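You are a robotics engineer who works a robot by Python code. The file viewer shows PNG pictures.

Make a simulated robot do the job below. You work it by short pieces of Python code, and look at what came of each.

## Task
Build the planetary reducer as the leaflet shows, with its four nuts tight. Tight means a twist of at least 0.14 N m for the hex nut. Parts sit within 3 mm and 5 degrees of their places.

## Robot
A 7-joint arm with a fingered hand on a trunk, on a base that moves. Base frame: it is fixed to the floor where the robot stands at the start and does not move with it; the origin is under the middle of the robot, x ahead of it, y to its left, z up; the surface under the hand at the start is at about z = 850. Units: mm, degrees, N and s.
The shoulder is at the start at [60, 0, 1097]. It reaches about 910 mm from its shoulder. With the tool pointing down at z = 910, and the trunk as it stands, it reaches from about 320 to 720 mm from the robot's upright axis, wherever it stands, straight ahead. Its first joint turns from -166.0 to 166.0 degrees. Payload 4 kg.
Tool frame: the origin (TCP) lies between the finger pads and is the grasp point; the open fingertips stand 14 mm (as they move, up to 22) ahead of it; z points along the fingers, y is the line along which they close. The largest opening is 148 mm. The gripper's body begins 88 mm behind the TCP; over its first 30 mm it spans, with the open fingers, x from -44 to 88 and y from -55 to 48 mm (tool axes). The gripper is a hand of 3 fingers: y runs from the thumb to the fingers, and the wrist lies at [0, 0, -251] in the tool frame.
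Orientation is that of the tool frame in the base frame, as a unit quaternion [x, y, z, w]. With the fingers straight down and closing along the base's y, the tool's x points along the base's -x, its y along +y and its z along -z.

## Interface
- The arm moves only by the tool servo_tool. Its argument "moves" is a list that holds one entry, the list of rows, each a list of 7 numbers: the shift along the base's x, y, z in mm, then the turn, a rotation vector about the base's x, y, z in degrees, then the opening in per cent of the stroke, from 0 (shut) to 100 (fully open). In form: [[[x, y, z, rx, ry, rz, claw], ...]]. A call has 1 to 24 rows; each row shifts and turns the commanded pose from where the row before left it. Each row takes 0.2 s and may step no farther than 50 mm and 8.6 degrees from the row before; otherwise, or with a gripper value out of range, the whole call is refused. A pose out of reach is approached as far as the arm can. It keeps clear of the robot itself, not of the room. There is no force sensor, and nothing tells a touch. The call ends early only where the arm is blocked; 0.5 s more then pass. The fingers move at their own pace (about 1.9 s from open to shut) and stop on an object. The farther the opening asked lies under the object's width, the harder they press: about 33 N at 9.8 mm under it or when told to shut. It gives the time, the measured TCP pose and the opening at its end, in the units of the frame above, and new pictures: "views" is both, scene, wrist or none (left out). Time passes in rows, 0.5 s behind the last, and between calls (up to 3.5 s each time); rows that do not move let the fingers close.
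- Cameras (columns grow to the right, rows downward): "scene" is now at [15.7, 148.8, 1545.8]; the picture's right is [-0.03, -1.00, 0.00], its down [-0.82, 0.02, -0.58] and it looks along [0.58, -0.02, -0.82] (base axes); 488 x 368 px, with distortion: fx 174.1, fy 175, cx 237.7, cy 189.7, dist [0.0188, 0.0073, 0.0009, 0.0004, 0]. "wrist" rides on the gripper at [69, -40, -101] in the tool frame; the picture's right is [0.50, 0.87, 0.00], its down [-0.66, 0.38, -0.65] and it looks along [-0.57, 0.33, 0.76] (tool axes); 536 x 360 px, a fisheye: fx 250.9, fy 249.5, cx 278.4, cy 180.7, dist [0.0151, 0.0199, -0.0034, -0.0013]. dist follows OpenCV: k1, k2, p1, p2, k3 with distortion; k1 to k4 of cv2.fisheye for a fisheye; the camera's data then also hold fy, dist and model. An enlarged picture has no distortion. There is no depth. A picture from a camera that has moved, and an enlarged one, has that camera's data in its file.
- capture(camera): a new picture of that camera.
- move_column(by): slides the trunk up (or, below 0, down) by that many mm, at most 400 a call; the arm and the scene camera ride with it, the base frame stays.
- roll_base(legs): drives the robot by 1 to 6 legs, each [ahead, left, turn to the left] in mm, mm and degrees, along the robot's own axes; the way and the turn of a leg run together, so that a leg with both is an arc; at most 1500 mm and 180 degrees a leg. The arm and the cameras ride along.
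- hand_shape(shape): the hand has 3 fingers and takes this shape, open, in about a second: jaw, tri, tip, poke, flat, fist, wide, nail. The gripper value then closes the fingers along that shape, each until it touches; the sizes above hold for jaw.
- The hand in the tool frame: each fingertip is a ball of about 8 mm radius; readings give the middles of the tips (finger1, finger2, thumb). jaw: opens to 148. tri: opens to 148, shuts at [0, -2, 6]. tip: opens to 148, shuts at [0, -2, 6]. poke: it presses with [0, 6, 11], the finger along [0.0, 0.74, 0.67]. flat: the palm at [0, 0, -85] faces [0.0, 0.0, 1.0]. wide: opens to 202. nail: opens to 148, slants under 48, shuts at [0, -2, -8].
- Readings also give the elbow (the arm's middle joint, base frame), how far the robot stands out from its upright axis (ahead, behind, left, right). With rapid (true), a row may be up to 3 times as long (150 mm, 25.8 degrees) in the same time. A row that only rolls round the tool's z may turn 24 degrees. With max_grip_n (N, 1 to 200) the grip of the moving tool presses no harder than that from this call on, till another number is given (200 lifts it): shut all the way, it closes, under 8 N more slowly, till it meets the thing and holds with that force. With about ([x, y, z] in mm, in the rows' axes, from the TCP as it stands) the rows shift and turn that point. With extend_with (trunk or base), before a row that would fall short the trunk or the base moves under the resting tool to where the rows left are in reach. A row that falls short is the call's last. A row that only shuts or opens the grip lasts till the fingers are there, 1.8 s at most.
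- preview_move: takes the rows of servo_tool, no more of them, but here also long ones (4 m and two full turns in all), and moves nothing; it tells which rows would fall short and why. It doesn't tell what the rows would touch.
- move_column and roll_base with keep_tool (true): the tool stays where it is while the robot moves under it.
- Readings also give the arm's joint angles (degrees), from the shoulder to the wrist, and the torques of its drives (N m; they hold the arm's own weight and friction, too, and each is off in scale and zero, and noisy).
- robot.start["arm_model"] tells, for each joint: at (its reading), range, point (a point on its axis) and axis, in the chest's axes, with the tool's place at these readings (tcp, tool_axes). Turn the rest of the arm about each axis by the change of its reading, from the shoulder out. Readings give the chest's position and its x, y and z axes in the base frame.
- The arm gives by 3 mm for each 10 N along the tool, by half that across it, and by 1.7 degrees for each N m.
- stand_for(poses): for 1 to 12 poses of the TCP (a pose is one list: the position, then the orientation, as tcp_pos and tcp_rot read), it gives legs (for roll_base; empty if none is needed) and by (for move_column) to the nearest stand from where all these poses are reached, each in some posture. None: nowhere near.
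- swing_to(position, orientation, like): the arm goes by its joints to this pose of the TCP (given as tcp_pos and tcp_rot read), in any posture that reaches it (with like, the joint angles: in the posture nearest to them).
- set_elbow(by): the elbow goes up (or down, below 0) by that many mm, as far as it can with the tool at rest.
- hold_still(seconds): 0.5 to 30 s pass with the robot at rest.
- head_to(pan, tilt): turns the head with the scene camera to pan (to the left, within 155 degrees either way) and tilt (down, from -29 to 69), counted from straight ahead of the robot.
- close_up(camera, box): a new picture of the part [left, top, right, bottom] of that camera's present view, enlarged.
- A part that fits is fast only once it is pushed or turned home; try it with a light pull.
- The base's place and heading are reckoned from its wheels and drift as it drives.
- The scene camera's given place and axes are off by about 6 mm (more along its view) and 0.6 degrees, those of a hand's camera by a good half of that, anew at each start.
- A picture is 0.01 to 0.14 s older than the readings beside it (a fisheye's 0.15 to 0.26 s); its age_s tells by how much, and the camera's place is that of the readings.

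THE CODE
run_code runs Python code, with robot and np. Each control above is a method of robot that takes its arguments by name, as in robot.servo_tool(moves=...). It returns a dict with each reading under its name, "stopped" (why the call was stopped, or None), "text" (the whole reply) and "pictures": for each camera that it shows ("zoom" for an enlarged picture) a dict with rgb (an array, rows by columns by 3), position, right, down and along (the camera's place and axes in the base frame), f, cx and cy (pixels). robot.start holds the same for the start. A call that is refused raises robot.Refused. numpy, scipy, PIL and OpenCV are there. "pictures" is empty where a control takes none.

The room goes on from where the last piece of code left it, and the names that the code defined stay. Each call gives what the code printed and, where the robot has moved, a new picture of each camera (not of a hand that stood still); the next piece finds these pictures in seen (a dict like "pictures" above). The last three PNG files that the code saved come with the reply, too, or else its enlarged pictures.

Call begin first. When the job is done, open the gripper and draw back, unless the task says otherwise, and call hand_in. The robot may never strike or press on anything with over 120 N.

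Request:
begin()

```text
The code runs in /workdir/runs/start0.
clock: 0.0
tcp_pos: [315.9, -150.6, 1155.8]
tcp_rot: [-0.001, 1.0, -0.001, 0.0]
gripper_width: 147.7
shape: jaw
fingertips: [[70.2, 40.9, 5.9], [-70.9, 41.4, 5.6], [-0.1, -82.9, 6.1]]
joint angles: [-23.7, -16.2, -43.5, 112.3, -11.3, 79.9, -106.5]
joint torques: [0.34, -1.1, 1.6, -6.44, 0.12, -0.01, 0.05]
elbow: [8.4, -51.7, 1426.6]
trunk travel left (down, up): [-532.0, 58.0]
robot x, y, heading: [-1.2, -2.3, 0.1]
stands out: [399.0, 285.0, 329.0, 261.0]
chest position: [0.1, 0.8, 1095.9]
chest axes: [[1.0, 0.0, 0.0], [0.0, 1.0, 0.0], [0.0, 0.0, 1.0]]
head pan, tilt: [-1.7, 54.8]
at 0 s; pictures: scene, wrist
```

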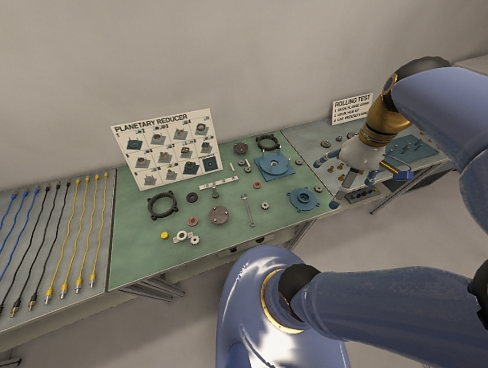

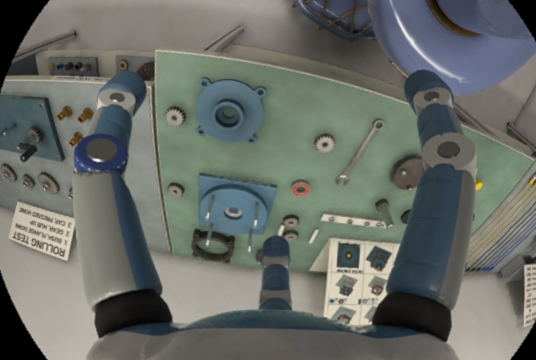

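```python
print(robot.start.keys())
print(robot.start['arm_model'])
from PIL import Image
def save(p,name):
    Image.fromarray(np.asarray(p['rgb']).astype(np.uint8)).save(name)
r=robot.close_up(camera='scene',box=[105,100,230,195]); print(r['text']); save(r['pictures']['zoom'],'a.png')
print({k:(v if k!='rgb' else v.shape) for k,v in r['pictures']['zoom'].items()})
r=robot.close_up(camera='scene',box=[135,170,255,260]); save(r['pictures']['zoom'],'b.png')
r=robot.close_up(camera='scene',box=[215,125,345,230]); save(r['pictures']['zoom'],'c.png')
```

```text
dict_keys(['stopped', 'text', 'clock', 'tcp_pos', 'tcp_rot', 'gripper_width', 'shape', 'fingertips', 'joint angles', 'joint torques', 'elbow', 'trunk travel left (down, up)', 'robot x, y, heading', 'stands out', 'chest position', 'chest axes', 'head pan, tilt', 'pictures', 'arm_model'])
{'at': [-23.75, -16.24, -43.46, 112.28, -11.27, 79.87, -106.54], 'range': [[-164.0, 164.0], [-84.0, 118.0], [-147.0, 147.0], [2.0, 147.0], [-164.0, 164.0], [-115.0, 115.0], [-172.0, 172.0]], 'point': [[60.0, 0.0, -161.7], [60.0, 0.0, 0.2], [34.2, -11.4, 97.1], [7.3, -50.7, 330.8], [108.9, -88.3, 347.8], [316.4, -150.0, 309.1], [316.4, -150.0, 239.1]], 'axis': [[0.0, 0.0, -1.0], [-0.4027, 0.9153, 0.0], [-0.256, -0.1127, 0.9601], [0.3122, 0.9303, 0.1924], [0.9436, -0.2803, -0.1761], [0.2847, 0.9586, 0.0001], [-0.0002, 0.0001, -1.0]], 'slides': [False, False, False, False, False, False, False], 'tcp': [316.4, -149.9, 58.4], 'tool_axes': [[-1.0, 0.0001, 0.0002], [0.0001, 1.0, 0.0001], [-0.0002, 0.0001, -1.0]]}
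3.95 times; it has an f, cx and cy of its own
{'position': array([  15.7,  148.8, 1545.8]), 'right': array([-0.0288, -0.9996,  0.    ]), 'down': array([-0.8167,  0.0235, -0.5766]), 'along': array([ 0.5764, -0.0166, -0.817 ]), 'f': 688.4, 'cx': 518.4, 'cy': 351.5, 'age_s': 0.097, 'rgb': (372, 488, 3)}
at 0 s; pictures: a.png, b.png, c.png
```

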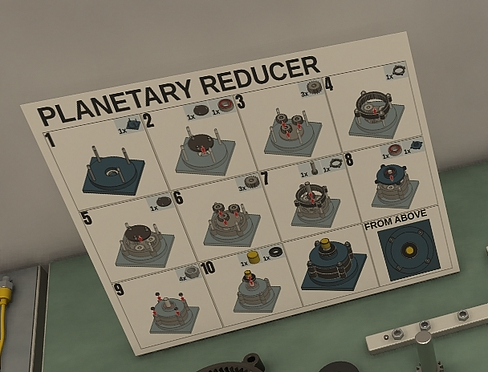

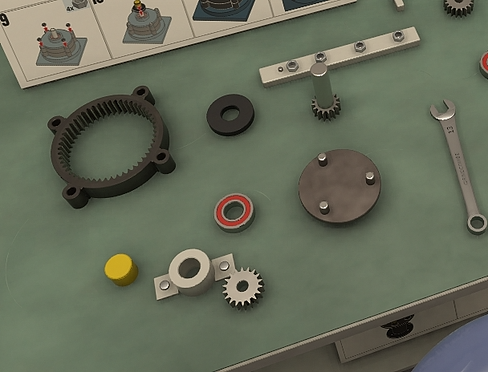

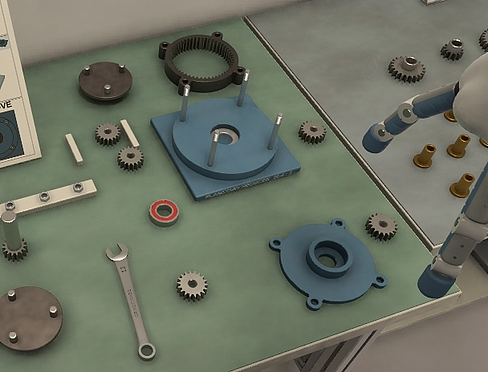

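```python
def zoom(cam,box,name,scale=2):
    r=robot.close_up(camera=cam,box=box); p=r['pictures']['zoom']
    im=Image.fromarray(np.asarray(p['rgb']).astype(np.uint8))
    if scale!=1: im=im.resize((int(im.width*scale),int(im.height*scale)),Image.LANCZOS)
    im.save(name); return p
zoom('scene',[110,108,180,160],'a.png')
zoom('scene',[155,105,225,157],'b.png')
zoom('scene',[130,140,225,195],'c.png')
```

```text
at 0 s; pictures: a.png, b.png, c.png
```

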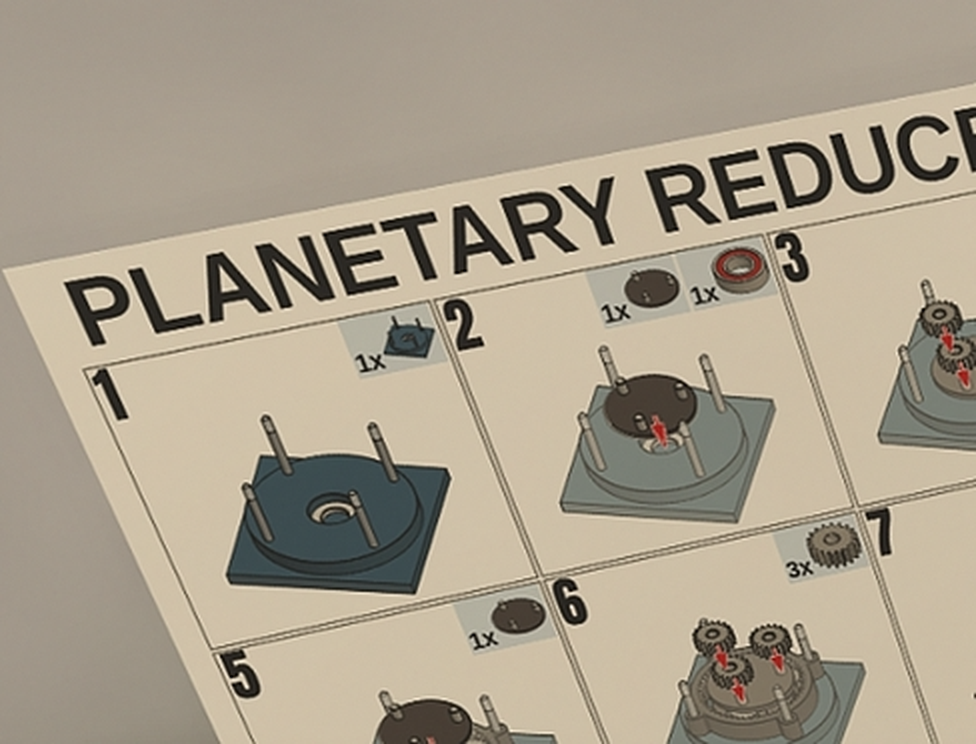

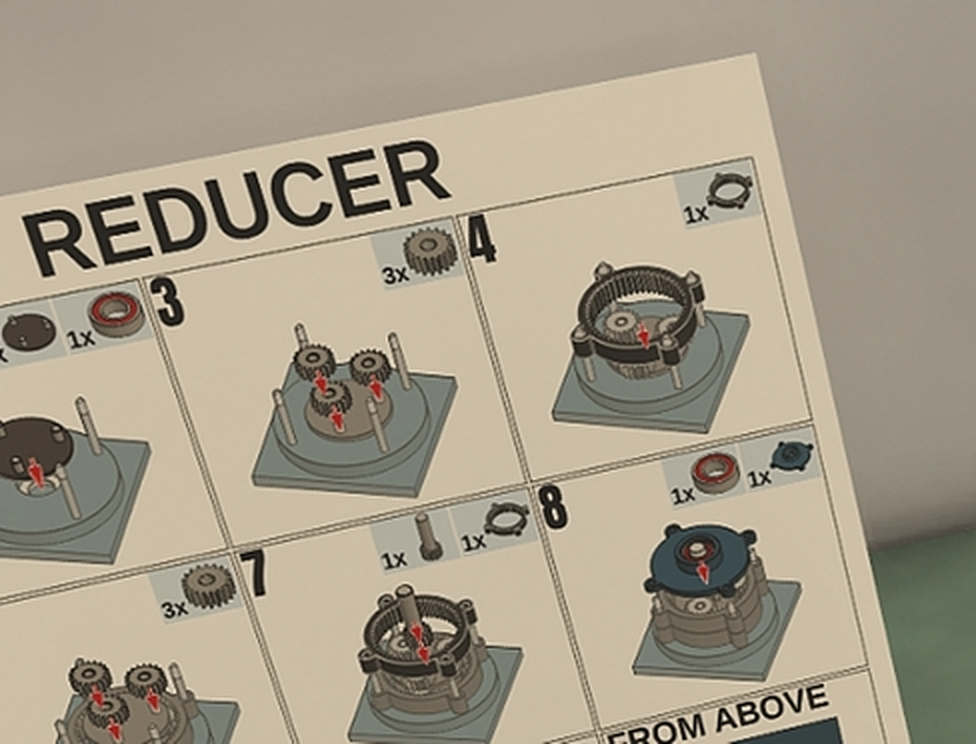

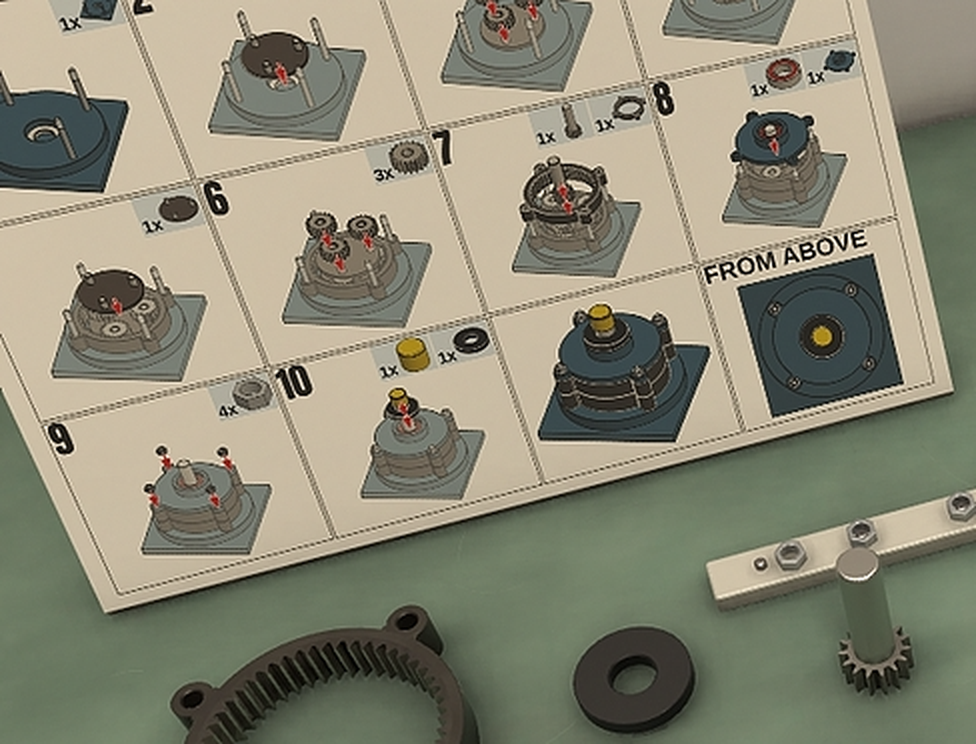

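```python
import cv2, json, pickle
from scipy.spatial.transform import Rotation as Rot
np.set_printoptions(precision=2,suppress=True,linewidth=150)
print({k:(v if k!='rgb' else v.shape) for k,v in robot.start['pictures']['wrist'].items()})
print({k:(v if k!='rgb' else v.shape) for k,v in robot.start['pictures']['scene'].items()})
def camR(p):
    R=np.array([p['right'],p['down'],p['along']],float).T
    u,s,vt=np.linalg.svd(R); return u@vt
def proj(p,X):
    X=np.atleast_2d(np.asarray(X,float)); Xc=(X-np.asarray(p['position']))@camR(p)
    m=p.get('model',None)
    if 'dist' in p and p['dist'] is not None and len(p['dist'])==4:
        r=np.hypot(Xc[:,0],Xc[:,1]); th=np.arctan2(r,Xc[:,2]); k=p['dist']
        td=th*(1+k[0]*th**2+k[1]*th**4+k[2]*th**6+k[3]*th**8); s=td/np.maximum(r,1e-9)
        return np.c_[p['f']*Xc[:,0]*s+p['cx'],p['fy']*Xc[:,1]*s+p['cy']]
    x=Xc[:,0]/Xc[:,2]; y=Xc[:,1]/Xc[:,2]
    if 'dist' in p and p['dist'] is not None:
        k1,k2,p1,p2,k3=p['dist']; r2=x*x+y*y; c=1+k1*r2+k2*r2**2+k3*r2**3
        x,y=x*c+2*p1*x*y+p2*(r2+2*x*x), y*c+p1*(r2+2*y*y)+2*p2*x*y
    return np.c_[p['f']*x+p['cx'],p.get('fy',p['f'])*y+p['cy']]
def ray(p,uv):
    uv=np.atleast_2d(np.asarray(uv,float))
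    x=(uv[:,0]-p['cx'])/p['f']; y=(uv[:,1]-p['cy'])/p.get('fy',p['f'])
    if 'dist' in p and p['dist'] is not None and len(p['dist'])==4:
        td=np.hypot(x,y); th=td.copy(); k=p['dist']
        for i in range(20): th=td/(1+k[0]*th**2+k[1]*th**4+k[2]*th**6+k[3]*th**8)
        s=np.sin(th)/np.maximum(td,1e-9); d=np.c_[x*s,y*s,np.cos(th)]
    else:
        if 'dist' in p and p['dist'] is not None:
            q=cv2.undistortPoints(np.c_[x,y].reshape(-1,1,2),np.eye(3),np.array(p['dist'],float)).reshape(-1,2); x,y=q[:,0],q[:,1]
        d=np.c_[x,y,np.ones_like(x)]; d/=np.linalg.norm(d,axis=1)[:,None]
    return d@camR(p).T
def onz(p,uv,z):
    d=ray(p,uv); o=np.asarray(p['position'],float); return o+d*((z-o[2])/d[:,2])[:,None]
def ortho(p,cx,cy,z,w,h,res):
    # picture up = +x, right = -y
    j,i=np.meshgrid(np.arange(int(w/res)),np.arange(int(h/res)))
    X=np.c_[(cx+h/2-i*res).ravel(),(cy+w/2-j*res).ravel(),np.full(i.size,z)]
    uv=proj(p,X).astype(np.float32)
    return cv2.remap(np.asarray(p['rgb']).astype(np.uint8),uv[:,0].reshape(i.shape),uv[:,1].reshape(i.shape),cv2.INTER_CUBIC)
ims=[]
acc=None
for box in ([105,160,205,235],[105,220,205,295],[185,130,285,205],[185,190,285,265],[255,120,355,195],[255,165,355,240]):
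    p=robot.close_up(camera='scene',box=box)['pictures']['zoom']
    o=ortho(p,450,130,850,1000,600,0.8)
    acc=o if acc is None else np.where((acc.sum(2)==0)[...,None],o,acc)
acc=acc.copy()
for y in range(-300,601,100):
    j=int((130+500-y)/0.8); cv2.line(acc,(j,0),(j,12),(255,255,0),1); cv2.putText(acc,str(y),(j+2,24),0,0.45,(255,255,0),1)
for x in range(200,751,100):
    i=int((750-x)/0.8); cv2.line(acc,(0,i),(12,i),(255,255,0),1); cv2.putText(acc,str(x),(14,i+4),0,0.45,(255,255,0),1)
Image.fromarray(acc).save('a.png')
```

```text
{'position': array([ 247.5, -188.8, 1254. ]), 'right': array([-0.5 ,  0.87, -0.  ]), 'down': array([0.66, 0.38, 0.65]), 'along': array([ 0.57,  0.33, -0.76]), 'f': 250.9, 'cx': 278.4, 'cy': 180.7, 'fy': 249.5, 'dist': array([ 0.02,  0.02, -0.  , -0.  ]), 'model': 'fisheye', 'age_s': 0.211, 'rgb': (360, 536, 3)}
{'position': array([  15.7,  148.8, 1545.8]), 'right': array([-0.03, -1.  ,  0.  ]), 'down': array([-0.82,  0.02, -0.58]), 'along': array([ 0.58, -0.02, -0.82]), 'f': 174.1, 'cx': 237.7, 'cy': 189.7, 'fy': 175.0, 'dist': array([0.02, 0.01, 0.  , 0.  , 0.  ]), 'model': 'radial', 'age_s': 0.097, 'rgb': (368, 488, 3)}
at 0 s; pictures: a.png
```

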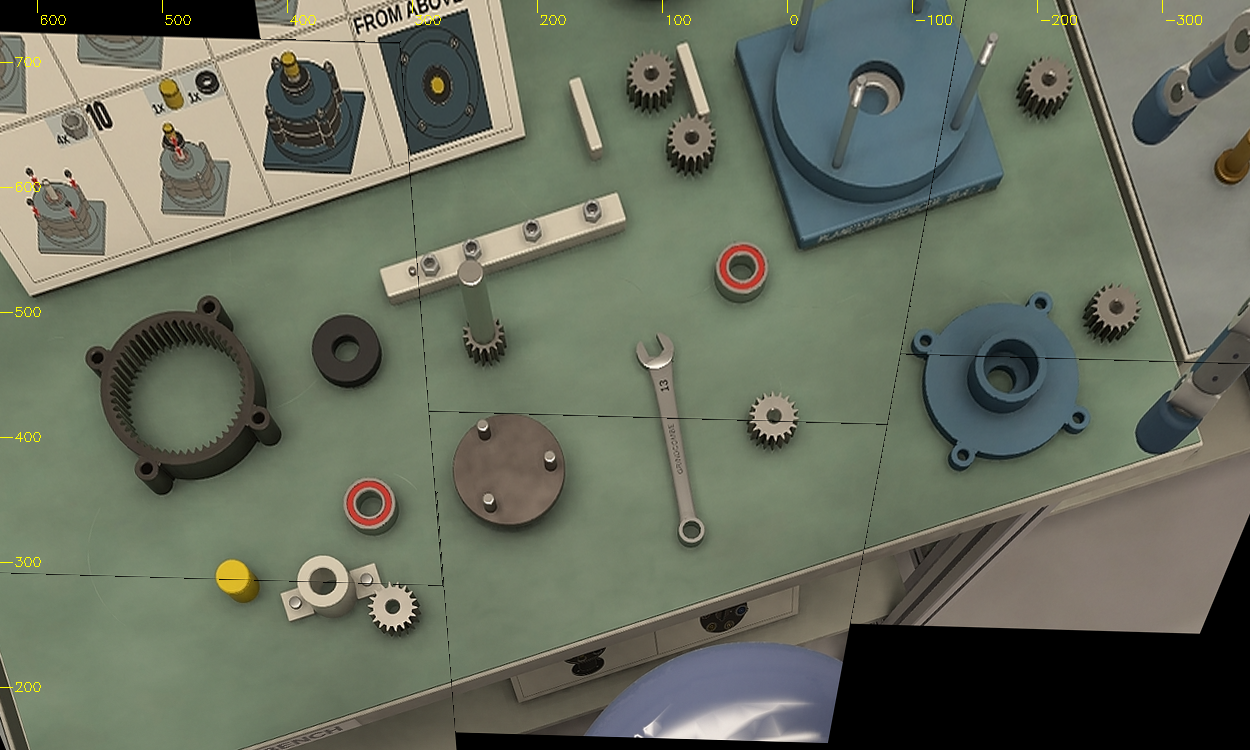

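```python
R0=np.diag([-1.,1.,-1.])
def Rz(a): return Rot.from_euler('z',a,degrees=True).as_matrix()
def Rdown(yaw): return Rz(yaw)@R0
class S: pass
S.pos=np.array(robot.start['tcp_pos'],float); S.R=Rdown(0); S.claw=100.; S.last=robot.start
S.log=[]
def yaw_of(R):
    M=R@R0.T; return np.degrees(np.arctan2(M[1,0]-M[0,1],M[0,0]+M[1,1]))
def meas(r=None):
    r=r or S.last
    return np.array(r['tcp_pos'],float),Rot.from_quat(r['tcp_rot']).as_matrix()
def report(r=None,full=False):
    r=r or S.last; p,R=meas(r)
    e=Rot.from_matrix(R@S.R.T).as_rotvec(degrees=True)
    print('t=%.0f cmd'%r['clock'],S.pos,'yaw %.1f'%yaw_of(S.R),'| err',p-S.pos,e,'| w',r['gripper_width'],'| stop',r['stopped'])
    if full: print('  q',r['joint angles'],'tau',r['joint torques'],'elbow',r['elbow'],'chest',r['chest position'],'\n  tips',r['fingertips'])
def send(rows,**kw):
    r=None
    for i in range(0,len(rows),24):
        ch=rows[i:i+24]
        r=robot.servo_tool(moves=[[[float(v) for v in x] for x in ch]],**kw)
        S.last=r
        for x in ch:
            S.pos=S.pos+np.array(x[:3]); S.R=Rot.from_rotvec(x[3:6],degrees=True).as_matrix()@S.R; S.claw=x[6]
        if r['stopped']:
            print('STOPPED',r['stopped']); print(r['text']); break
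    return r
def rows_to(p0,Ra,pos,R,claw,step=40,astep=8):
    d=np.asarray(pos,float)-p0; rv=Rot.from_matrix(R@Ra.T).as_rotvec(degrees=True)
    n=int(max(1,np.ceil(np.linalg.norm(d)/step-1e-9),np.ceil(np.linalg.norm(rv)/astep-1e-9)))
    return [list(d/n)+list(rv/n)+[claw] for i in range(n)]
def go(pos=None,yaw=None,R=None,claw=None,step=40,astep=8,wait=0,quiet=False,**kw):
    pos=S.pos if pos is None else np.asarray(pos,float)
    if R is None: R=S.R if yaw is None else Rdown(yaw)
    claw=S.claw if claw is None else claw
    rows=rows_to(S.pos,S.R,pos,R,claw,step,astep)+[[0]*6+[claw]]*wait
    r=send(rows,**kw)
    if not quiet: report(r)
    if r['stopped']: raise RuntimeError('stopped')
    return r
r=go([520,-100,1100],yaw=-30,views='both'); report(full=True); print(r['text'])
r=go([520,-100,1100],yaw=-30); report(full=True)
r=go([521,-100,1100],yaw=-30); report(full=True)
```

```text
t=2 cmd [ 520. -100. 1100.] yaw -30.0 | err [ 0.1  0.4 -2.6] [-0.05  0.25  0.09] | w 147.7 | stop None
t=2 cmd [ 520. -100. 1100.] yaw -30.0 | err [ 0.1  0.4 -2.6] [-0.05  0.25  0.09] | w 147.7 | stop None
  q [-18.8, 25.1, -43.0, 85.2, 17.1, 76.8, -85.6] tau [-0.59, -11.86, -2.23, -5.98, 0.14, 0.01, -0.01] elbow [224.3, 30.0, 1390.4] chest [-0.2, 0.8, 1095.9] 
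  tips [[70.2, 40.9, 5.9], [-70.9, 41.4, 5.6], [-0.1, -82.9, 6.1]]
clock: 1.7
tcp_pos: [520.1, -99.6, 1097.4]
tcp_rot: [0.258, 0.966, -0.001, -0.002]
gripper_width: 147.7
shape: jaw
fingertips: [[70.2, 40.9, 5.9], [-70.9, 41.4, 5.6], [-0.1, -82.9, 6.1]]
joint angles: [-18.8, 25.1, -43.0, 85.2, 17.1, 76.8, -85.6]
joint torques: [-0.59, -11.86, -2.23, -5.98, 0.14, 0.01, -0.01]
elbow: [224.3, 30.0, 1390.4]
joints allow a turn about the tool's z of: [290.0, -90.0]
trunk travel left (down, up): [-532.0, 58.0]
robot x, y, heading: [-1.2, -2.3, 0.1]
stands out: [611.0, 285.0, 329.0, 261.0]
chest position: [-0.2, 0.8, 1095.9]
chest axes: [[1.0, 0.0, 0.0003], [0.0, 1.0, 0.0], [-0.0003, 0.0, 1.0]]
head pan, tilt: [-1.7, 54.8]
t=2 cmd [ 520. -100. 1100.] yaw -30.0 | err [ 0.1  0.6 -2.5] [-0.08  0.14  0.09] | w 147.7 | stop None
t=2 cmd [ 520. -100. 1100.] yaw -30.0 | err [ 0.1  0.6 -2.5] [-0.08  0.14  0.09] | w 147.7 | stop None
  q [-18.8, 24.9, -43.0, 85.4, 17.1, 76.6, -85.6] tau [-0.17, -12.68, -2.28, -5.8, 0.08, -0.04, 0.01] elbow [225.4, 27.1, 1388.8] chest [0.2, 0.8, 1095.9] 
  tips [[70.2, 40.9, 5.9], [-70.9, 41.4, 5.6], [-0.1, -82.9, 6.1]]
t=3 cmd [ 521. -100. 1100.] yaw -30.0 | err [ 0.3 -0.2 -0.4] [-0.11  0.03  0.09] | w 147.7 | stop None
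t=3 cmd [ 521. -100. 1100.] yaw -30.0 | err [ 0.3 -0.2 -0.4] [-0.11  0.03  0.09] | w 147.7 | stop None
  q [-18.7, 25.0, -43.0, 85.1, 17.1, 76.7, -85.6] tau [0.37, -11.9, -1.99, -6.31, 0.19, 0.05, 0.06] elbow [223.6, 30.2, 1389.8] chest [0.1, 0.9, 1095.9] 
  tips [[70.2, 40.9, 5.9], [-70.9, 41.4, 5.6], [-0.1, -82.9, 6.1]]
at 3 s; pictures: scene, wrist
```

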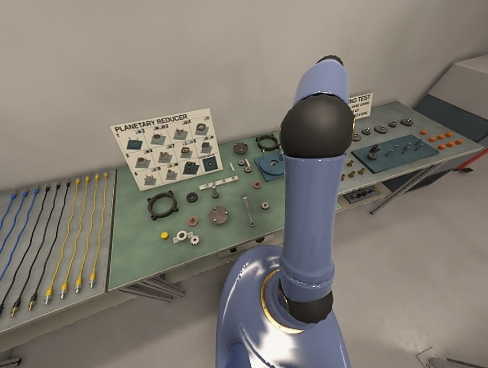

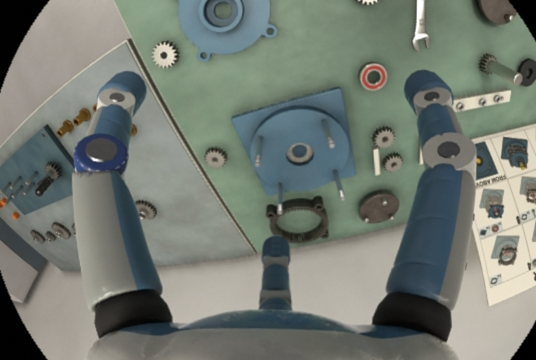

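```python
zoom('wrist',[200,80,420,250],'a.png')
go([380,-200,1150],yaw=-30)
r=robot.head_to(pan=0,tilt=69); print(r['text']); p=r['pictures']['scene']
print({k:(v if k!='rgb' else v.shape) for k,v in p.items()})
zoom('scene',[130,120,420,338],'b.png')
```

```text
t=4 cmd [ 380. -200. 1150.] yaw -30.0 | err [ 0.6 -0.1 -1.2] [0.   0.   0.09] | w 147.7 | stop None
clock: 5.2
tcp_pos: [380.7, -200.0, 1148.8]
tcp_rot: [0.258, 0.966, -0.001, 0.0]
gripper_width: 147.7
shape: jaw
fingertips: [[70.2, 40.9, 5.9], [-70.9, 41.4, 5.6], [-0.1, -82.9, 6.1]]
joint angles: [-16.4, 4.4, -51.2, 99.1, 3.4, 78.2, -95.5]
joint torques: [0.06, -5.92, -0.58, -6.37, 0.12, 0.03, 0.04]
elbow: [115.1, -15.2, 1430.3]
trunk travel left (down, up): [-532.0, 58.0]
robot x, y, heading: [-1.2, -2.3, 0.1]
stands out: [471.0, 285.0, 329.0, 283.0]
chest position: [-0.1, 0.1, 1096.7]
chest axes: [[1.0, 0.0, 0.0], [0.0, 1.0, 0.0], [0.0, 0.0, 1.0]]
head pan, tilt: [0.0, 68.7]
{'position': array([  -1.8,  151. , 1528.9]), 'right': array([-0., -1.,  0.]), 'down': array([-0.93,  0.  , -0.36]), 'along': array([ 0.36, -0.  , -0.93]), 'f': 174.1, 'cx': 237.7, 'cy': 189.7, 'fy': 175.0, 'dist': array([0.02, 0.01, 0.  , 0.  , 0.  ]), 'model': 'radial', 'age_s': 0.094, 'rgb': (368, 488, 3)}
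at 5 s; pictures: scene, wrist, a.png, b.png
```

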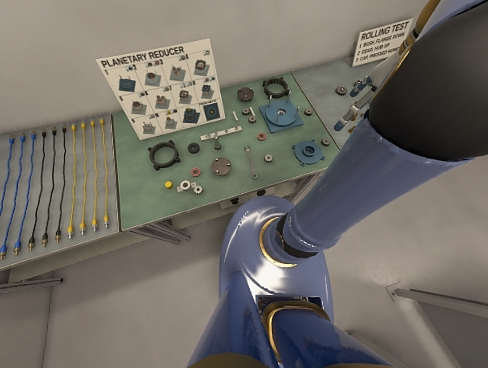

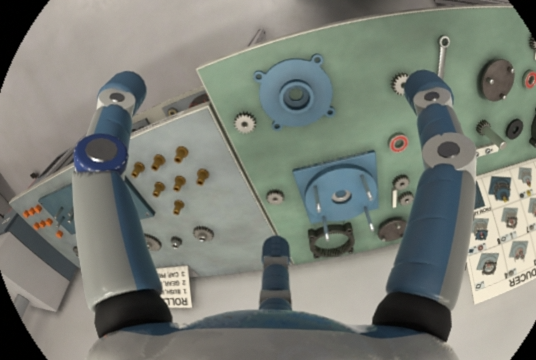

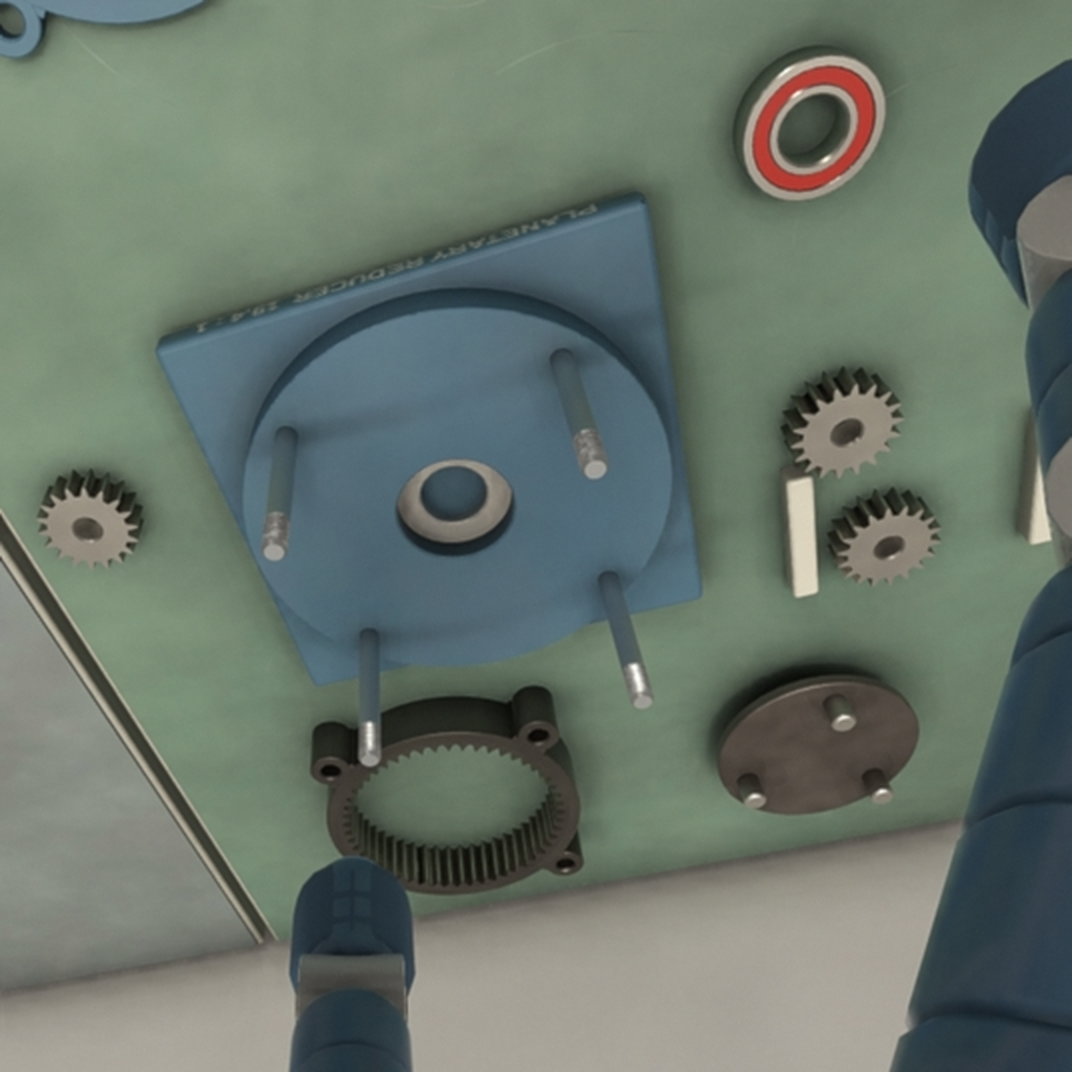

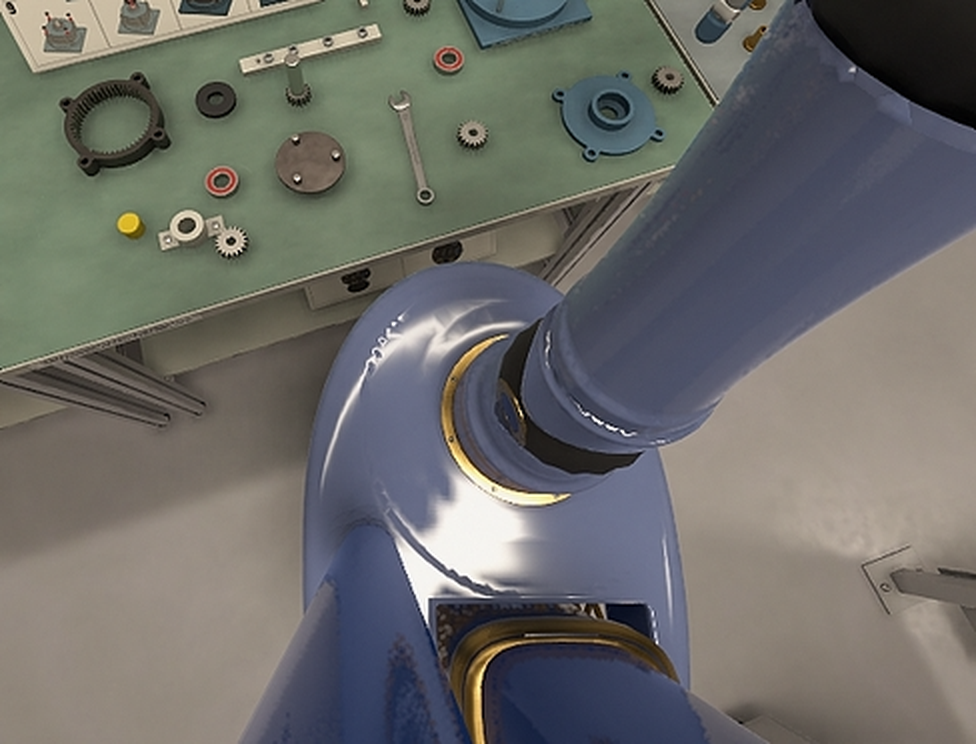

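```python
S.yaw=-30.
def goy(pos=None,yaw=None,claw=None,step=40,astep=8,wait=0,quiet=False,**kw):
    # tool straight down; yaw is continuous
    pos=S.pos if pos is None else np.asarray(pos,float); yaw=S.yaw if yaw is None else yaw
    claw=S.claw if claw is None else claw
    rows=[]
    d=pos-S.pos; dy=yaw-S.yaw
    tilt=Rot.from_matrix(Rdown(S.yaw)@S.R.T).magnitude()
    if tilt>1e-4:
        go(R=Rdown(S.yaw),quiet=True)
    n=int(max(1,np.ceil(np.linalg.norm(d)/step-1e-9),np.ceil(abs(dy)/astep-1e-9)))
    rows=[list(d/n)+[0,0,dy/n,claw] for i in range(n)]+[[0]*6+[claw]]*wait
    r=send(rows,**kw)
    S.yaw=S.yaw+dy+((yaw_of(S.R)-(S.yaw+dy)+180)%360-180)
    if not quiet: report(r)
    if r['stopped']: raise RuntimeError('stopped')
    return r
goy([260,-430,1100],yaw=-170)
goy([250,-450,1000],yaw=-290); report(full=True)
goy([250,-450,900]); report(full=True)
pw=robot.capture(camera='wrist')['pictures']['wrist']
im=Image.fromarray(pw['rgb']).rotate(180).resize((1072,720),Image.LANCZOS); im.save('a.png')
for P in ([830,-95,870],[800,75,870]):
    print(robot.stand_for(poses=[P+list(Rot.from_matrix(Rdown(-30)).as_quat())])['text'])
```

```text
t=9 cmd [ 260. -430. 1100.] yaw -170.0 | err [-0.6 -2.1 -1.3] [ 0.24 -0.09 -0.24] | w 147.7 | stop None
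t=13 cmd [ 250. -450. 1000.] yaw 70.0 | err [-0.6  1.  -1.8] [-0.03 -0.16  0.05] | w 147.7 | stop None
t=13 cmd [ 250. -450. 1000.] yaw 70.0 | err [-0.6  1.  -1.8] [-0.03 -0.16  0.05] | w 147.7 | stop None
  q [19.6, 61.9, -86.6, 92.0, 62.1, 86.1, 90.2] tau [-0.44, -14.87, -7.52, -3.12, 0.19, -0.01, 0.02] elbow [328.5, -134.5, 1253.3] chest [-0.1, -0.1, 1097.0] 
  tips [[70.2, 40.9, 5.9], [-70.9, 41.4, 5.6], [-0.1, -82.9, 6.1]]
t=14 cmd [ 250. -450.  900.] yaw 70.0 | err [ 0.1  1.  -2.4] [ 0.07 -0.09  0.05] | w 147.7 | stop None
t=14 cmd [ 250. -450.  900.] yaw 70.0 | err [ 0.1  1.  -2.4] [ 0.07 -0.09  0.05] | w 147.7 | stop None
  q [20.8, 68.7, -78.2, 97.2, 69.8, 76.6, 86.6] tau [-0.2, -15.73, -7.63, -2.06, 0.24, -0.08, 0.0] elbow [342.4, -147.5, 1210.4] chest [-0.1, 1.3, 1096.6] 
  tips [[70.2, 40.9, 5.9], [-70.9, 41.4, 5.6], [-0.1, -82.9, 6.1]]
legs: [[300.0, 0.0, 0.0], [0.0, 0.0, 15.0]]
by: -200.0
legs: [[300.0, 0.0, 0.0], [0.0, 0.0, 15.0]]
by: -200.0
at 14 s; pictures: scene, wrist, a.png
```

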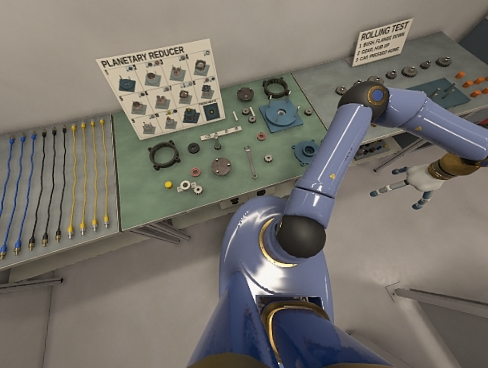

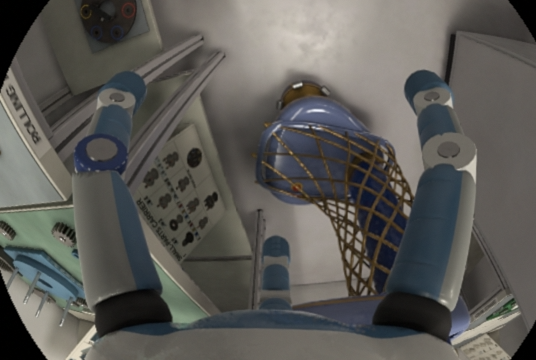

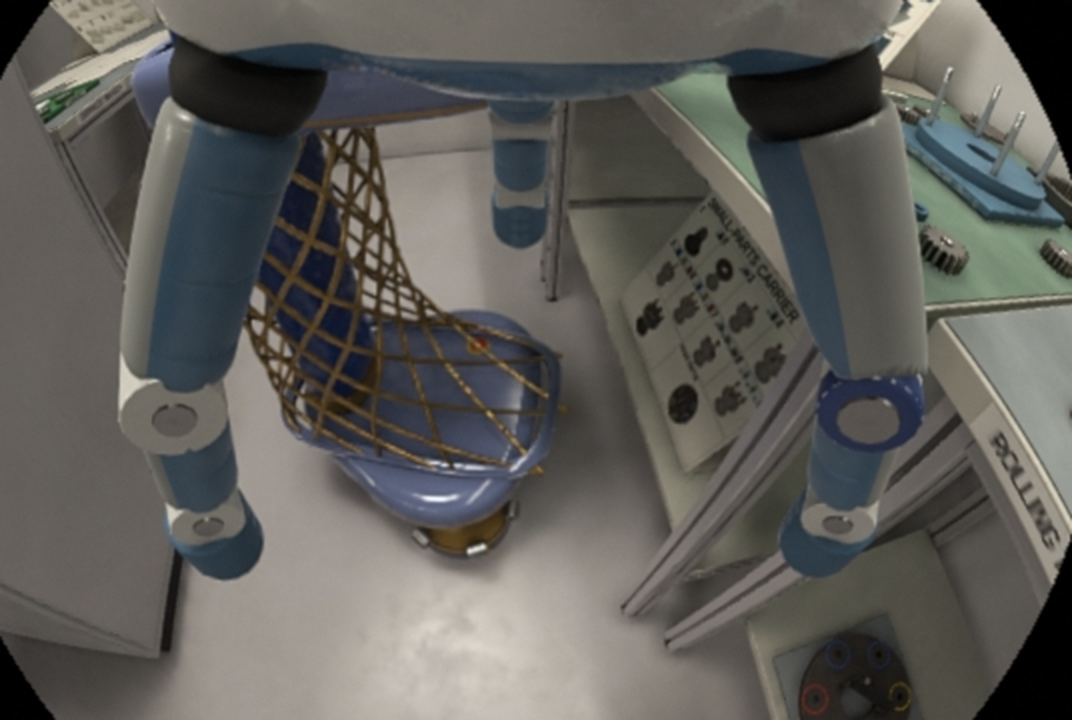

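```python
def wview(name,scale=2):
    pw=robot.capture(camera='wrist')['pictures']['wrist']
    Image.fromarray(pw['rgb']).rotate(180).resize((536*scale,360*scale),Image.LANCZOS).save(name); return pw
a=np.radians(100); Rt=Rot.from_rotvec(35*np.array([np.sin(a),-np.cos(a),0]),degrees=True).as_matrix()
go([270,-400,900],R=Rt@Rdown(70)); report(full=True)
pA=wview('a.png')
```

```text
t=15 cmd [ 270. -400.  900.] yaw 70.0 | err [-1.2  0.3 -1.3] [-0.12  0.03  0.13] | w 147.7 | stop None
t=15 cmd [ 270. -400.  900.] yaw 70.0 | err [-1.2  0.3 -1.3] [-0.12  0.03  0.13] | w 147.7 | stop None
  q [37.1, 73.3, -64.2, 67.7, 53.5, 107.3, 102.6] tau [-0.11, -19.06, -5.91, -2.42, 0.07, 0.48, -0.01] elbow [301.1, -223.3, 1178.4] chest [0.1, 1.1, 1096.4] 
  tips [[70.2, 40.9, 5.9], [-70.9, 41.4, 5.6], [-0.1, -82.9, 6.1]]
at 15 s; pictures: scene, wrist, a.png
```

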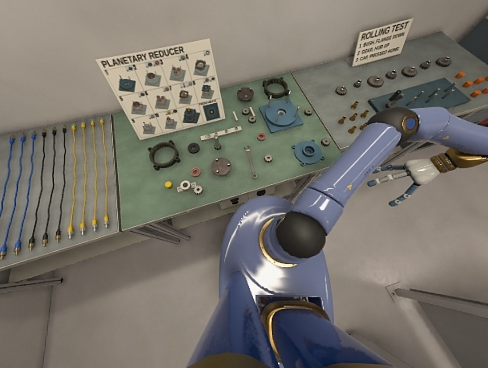

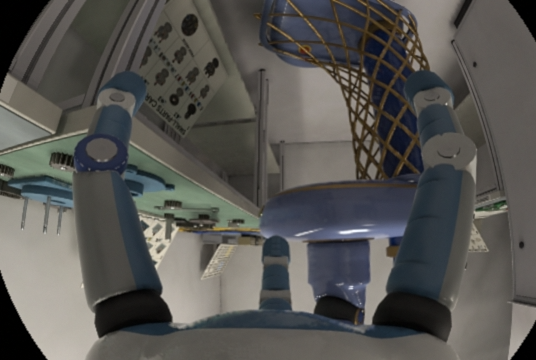

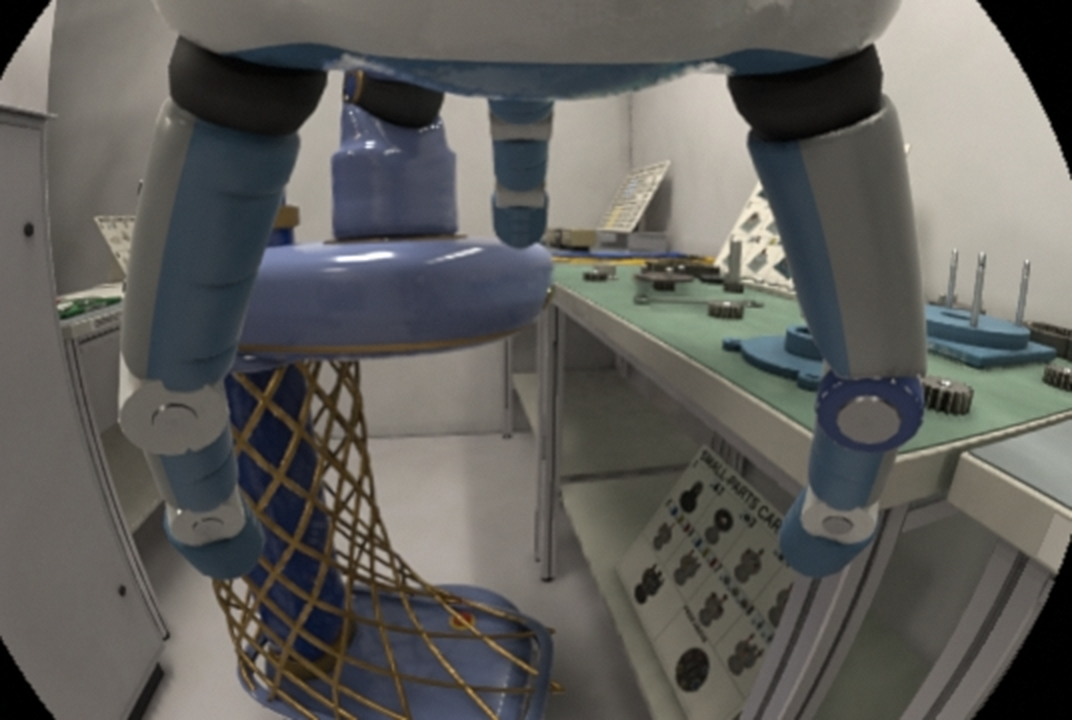

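```python
def un(uv): uv=np.atleast_2d(np.array(uv,float)); return np.c_[535.5-(uv[:,0]+.5)/2+0.0,359.5-(uv[:,1]+.5)/2]
def ony(p,uv,y):
    d=ray(p,uv); o=np.asarray(p['position'],float); return o+d*((y-o[1])/d[:,1])[:,None]
def tri(obs):
    A=np.zeros((3,3)); b=np.zeros(3); L=[]
    for p,uv in obs:
        d=ray(p,uv)[0]; o=np.asarray(p['position'],float); M=np.eye(3)-np.outer(d,d); A+=M; b+=M@o; L.append((M,o))
    X=np.linalg.solve(A,b); return X,[round(float(np.linalg.norm(M@(X-o))),2) for M,o in L]
def uvt(X): X=np.atleast_2d(X); return np.c_[0.95*X[:,0]+0.3125*X[:,1]-277,-0.3125*X[:,0]+0.95*X[:,1],X[:,2]]
print(pA['position'],pw['position'])
print('egg front',ony(pA,un([553,270]),0),'egg bottom',ony(pA,un([[400,355],[300,360]]),-140),ony(pA,un([[510,335]]),-60),'top',ony(pA,un([[400,238]]),-60))
print('leg feet',uvt(onz(pA,un([[547,580],[540,560]]),0)),uvt(onz(pw,un([[552,298],[625,612],[668,645]]),0)))
print('table edge',uvt(onz(pA,un([[600,310],[750,385],[895,455]]),850)))
X,e=tri([(pA,un([563,487])),(pw,un([568,203]))]); print('shelf corner',X,uvt(X),e)
X,e=tri([(pA,un([463,620])),(pw,un([478,345]))]); print('red button',X,e)
X,e=tri([(pA,un([562,688])),(pw,un([568,408]))]); print('base front',X,e)
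for z in (200,250,300,350): print(z,'shelf',uvt(onz(pw,un([[568,203],[630,400],[680,560]]),z))[:,:2].ravel(),'base front',onz(pw,un([[562,380]]),z))
```

```text
[ 289.4 -521.1  933.8] [ 261.5 -528.7  997.4]
egg front [[238.47   0.   894.1 ]] egg bottom [[ 124.25 -140.    832.32]
 [  21.46 -140.    823.24]] [[203.96 -60.   835.65]] top [[ 94.76 -60.   929.9 ]]
leg feet [[ 84.71 507.29   0.  ]
 [ 82.99 603.66   0.  ]] [[  75.34  486.39    0.  ]
 [  51.95 -415.94   -0.  ]
 [ 120.29 -501.39    0.  ]]
table edge [[   3.61  -69.79  850.  ]
 [   8.98 -347.35  850.  ]
 [  18.64 -453.39  850.  ]]
shelf corner [195.68 857.14 161.35] [[176.75 753.14 161.35]] [4.28, 4.28]
red button [105.07  35.76 360.73] [5.63, 5.63]
base front [270.7  -56.21 339.66] [3.59, 3.59]
200 shelf [ 155.2   689.68  119.02  -44.8   115.7  -383.09] base front [[249.27 108.83 200.  ]]
250 shelf [ 133.32  609.81   99.41  -78.61   96.29 -395.69] base front [[250.04  68.85 250.  ]]
300 shelf [ 111.44  529.95   79.79 -112.42   76.89 -408.28] base front [[250.81  28.88 300.  ]]
350 shelf [  89.55  450.09   60.18 -146.22   57.48 -420.88] base front [[251.57 -11.1  350.  ]]
at 15 s; pictures: none, as the robot has not moved
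```

```python
import time
go([250,-450,950],R=Rdown(70)); S.yaw=-290.
goy([260,-430,1100],yaw=-170)
goy([450,-200,1080],yaw=-30)
t0=time.time()
goy([560,-30,1020],yaw=-30,wait=1); report(full=True)
print(time.time()-t0)
def shot(box=None):
    if box is None: p=robot.capture(camera='wrist')['pictures']['wrist']
    else: p=robot.close_up(camera='wrist',box=box)['pictures']['zoom']
    p=dict(p); p['cmd']=(S.pos.copy(),S.R.copy()); p['meas']=meas(); p['q']=S.last['joint angles']; return p
def show(p,name,scale=2,rot=True):
    im=Image.fromarray(np.asarray(p['rgb'] if isinstance(p,dict) else p).astype(np.uint8))
    if rot: im=im.rotate(180)
    if scale!=1: im=im.resize((int(im.width*scale),int(im.height*scale)),Image.LANCZOS)
    im.save(name)
t0=time.time()
p1=shot([170,60,390,280]); print(time.time()-t0); show(p1,'a.png')
print({k:(v if k!='rgb' else v.shape) for k,v in p1.items()})
```

```text
t=17 cmd [ 250. -450.  950.] yaw 70.0 | err [-1.7  1.1 -3.1] [-0.07  0.09  0.05] | w 147.7 | stop None
t=20 cmd [ 260. -430. 1100.] yaw -170.0 | err [ 0.4 -0.1 -1.1] [-0.1  -0.12 -0.13] | w 147.7 | stop None
t=24 cmd [ 450. -200. 1080.] yaw -30.0 | err [ 1.8  1.  -1.7] [-0.19  0.17 -0.02] | w 147.7 | stop None
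t=26 cmd [ 560.  -30. 1020.] yaw -30.0 | err [ 1.6  1.2 -2. ] [-0.22  0.06 -0.27] | w 147.7 | stop None
t=26 cmd [ 560.  -30. 1020.] yaw -30.0 | err [ 1.6  1.2 -2. ] [-0.22  0.06 -0.27] | w 147.7 | stop None
  q [-11.4, 30.0, -20.9, 86.5, 11.1, 65.6, -71.3] tau [0.35, -14.92, -1.06, -5.89, 0.19, -0.03, 0.0] elbow [259.5, 25.3, 1368.3] chest [-0.4, 0.7, 1095.9] 
  tips [[70.2, 40.9, 5.9], [-70.9, 41.4, 5.6], [-0.1, -82.9, 6.1]]
1.947169542312622
1.975416660308838
{'position': array([ 479.8,  -28.9, 1119.1]), 'right': array([ 0.,  1., -0.]), 'down': array([ 0.76, -0.  ,  0.65]), 'along': array([ 0.65, -0.01, -0.76]), 'f': 528.5, 'cx': 263.3, 'cy': 297.4, 'age_s': 0.207, 'rgb': (536, 536, 3), 'cmd': (array([ 560.,  -30., 1020.]), array([[-0.87,  0.5 ,  0.  ],
       [ 0.5 ,  0.87, -0.  ],
       [-0.  ,  0.  , -1.  ]])), 'meas': (array([ 561.6,  -28.8, 1018. ]), array([[-0.86,  0.5 , -0.  ],
       [ 0.5 ,  0.86, -0.  ],
       [-0.  , -0.  , -1.  ]])), 'q': [-11.4, 30.0, -20.9, 86.5, 11.1, 65.6, -71.3]}
at 26 s; pictures: scene, wrist, a.png
```

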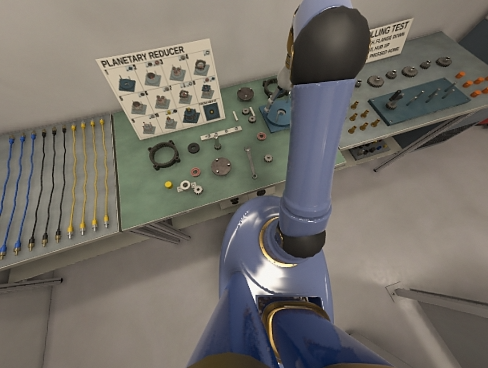

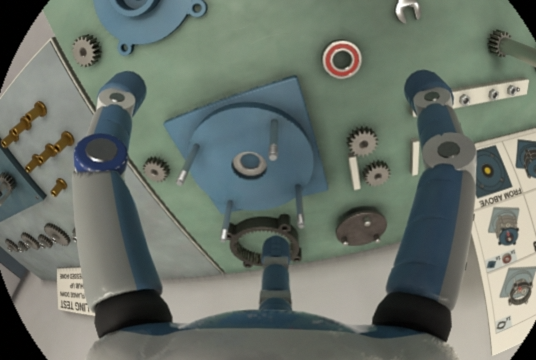

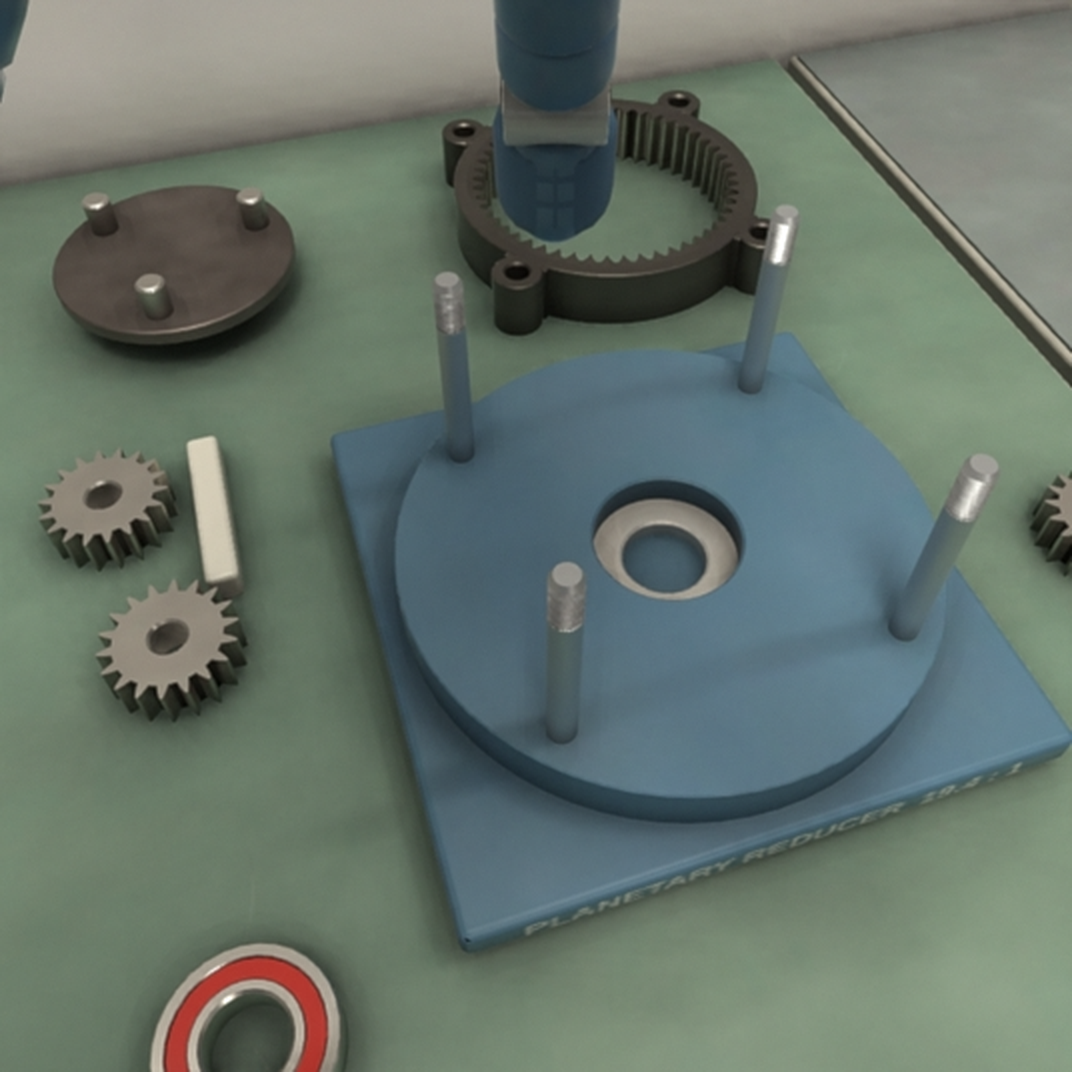

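```python
def box_for(X,rad,p=None,pad=1.0):
    # box in the present wrist view round the point X (radius rad mm)
    p=p or curcam()
    X=np.asarray(X,float); pts=[X+rad*np.array([np.cos(a),np.sin(a),0]) for a in np.linspace(0,2*np.pi,12,endpoint=False)]
    uv=proj(p,pts); lo=uv.min(0); hi=uv.max(0); c=(lo+hi)/2; h=max((hi-lo).max()/2*pad,30)
    h=min(h,179); c=np.clip(c,[h,h],[535-h,359-h])
    return [float(c[0]-h),float(c[1]-h),float(c[0]+h),float(c[1]+h)]
pw0=robot.start['pictures']['wrist']
CT=np.array([69.,-40.,-101.])
def curcam():
    t,R=meas(); 
    t0,Rs=meas(robot.start)
    Rc=Rs.T@camR(pw0); c=Rs.T@(np.array(pw0['position'])-t0)
    M=R@Rc
    return dict(position=t+R@c,right=M[:,0],down=M[:,1],along=M[:,2],f=pw0['f'],fy=pw0['fy'],cx=pw0['cx'],cy=pw0['cy'],dist=pw0['dist'])
t0_,Rs=meas(robot.start); print(Rs.T@camR(pw0),Rs.T@(np.array(pw0['position'])-t0_))
t0_,Rs=p1['meas']; print(Rs.T@camR(p1),Rs.T@(np.array(p1['position'])-t0_))
V=[p1]
BC=np.array([645,-65,880.])
for pos,yaw in [([630,-60,1010],-30),([640,-50,1010],-90),([630,-60,1010],-150),([630,-65,1010],-210),([630,-75,1010],-270)]:
    goy(pos,yaw=yaw,wait=2); print(S.last['joint angles'])
    V.append(shot([150,20,406,276]))
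def sheet(ps,name,n=3,scale=1,rot=True):
    ims=[np.asarray(p['rgb'] if isinstance(p,dict) else p) for p in ps]
    if rot: ims=[i[::-1,::-1] for i in ims]
    h=max(i.shape[0] for i in ims); w=max(i.shape[1] for i in ims); m=(len(ims)+n-1)//n
    out=np.zeros((h*m,w*min(n,len(ims)),3),np.uint8)
    for k,i in enumerate(ims): out[k//n*h:k//n*h+i.shape[0],k%n*w:k%n*w+i.shape[1]]=i
    show(out,name,scale,False)
sheet(V,'a.png')
```

```text
[[ 0.5  -0.66 -0.57]
 [ 0.87  0.38  0.33]
 [-0.   -0.65  0.76]] [ 68.48 -38.26 -98.12]
[[ 0.5  -0.66 -0.56]
 [ 0.87  0.38  0.33]
 [ 0.   -0.65  0.76]] [  70.49  -41.71 -101.01]
t=27 cmd [ 630.  -60. 1010.] yaw -30.0 | err [-0.8 -0.1 -1.6] [ 0.03  0.11 -0.27] | w 147.7 | stop None
[-4.4, 43.4, -19.1, 65.0, 13.5, 73.7, -73.4]
t=29 cmd [ 640.  -50. 1010.] yaw -90.0 | err [ 0.3  0.4 -0.4] [ 0.08 -0.08 -0.  ] | w 147.7 | stop None
[-11.0, 47.4, -31.6, 61.8, 23.4, 76.4, -17.4]
t=31 cmd [ 630.  -60. 1010.] yaw -150.0 | err [ 0.2  0.1 -1. ] [-0.08 -0.14 -0.09] | w 147.7 | stop None
[-16.2, 48.7, -43.5, 65.1, 32.0, 77.4, 36.7]
t=33 cmd [ 630.  -65. 1010.] yaw 150.0 | err [ 0.6  0.1 -1.8] [0.03 0.11 0.09] | w 147.7 | stop None
[-19.2, 52.1, -52.6, 64.6, 39.5, 80.4, 92.4]
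t=35 cmd [ 630.  -75. 1010.] yaw 90.0 | err [0.5 0.8 0.3] [ 0.24 -0.08 -0.16] | w 147.7 | stop None
[-21.8, 57.1, -64.2, 64.4, 49.6, 84.6, 147.3]
at 35 s; pictures: scene, wrist, a.png
```

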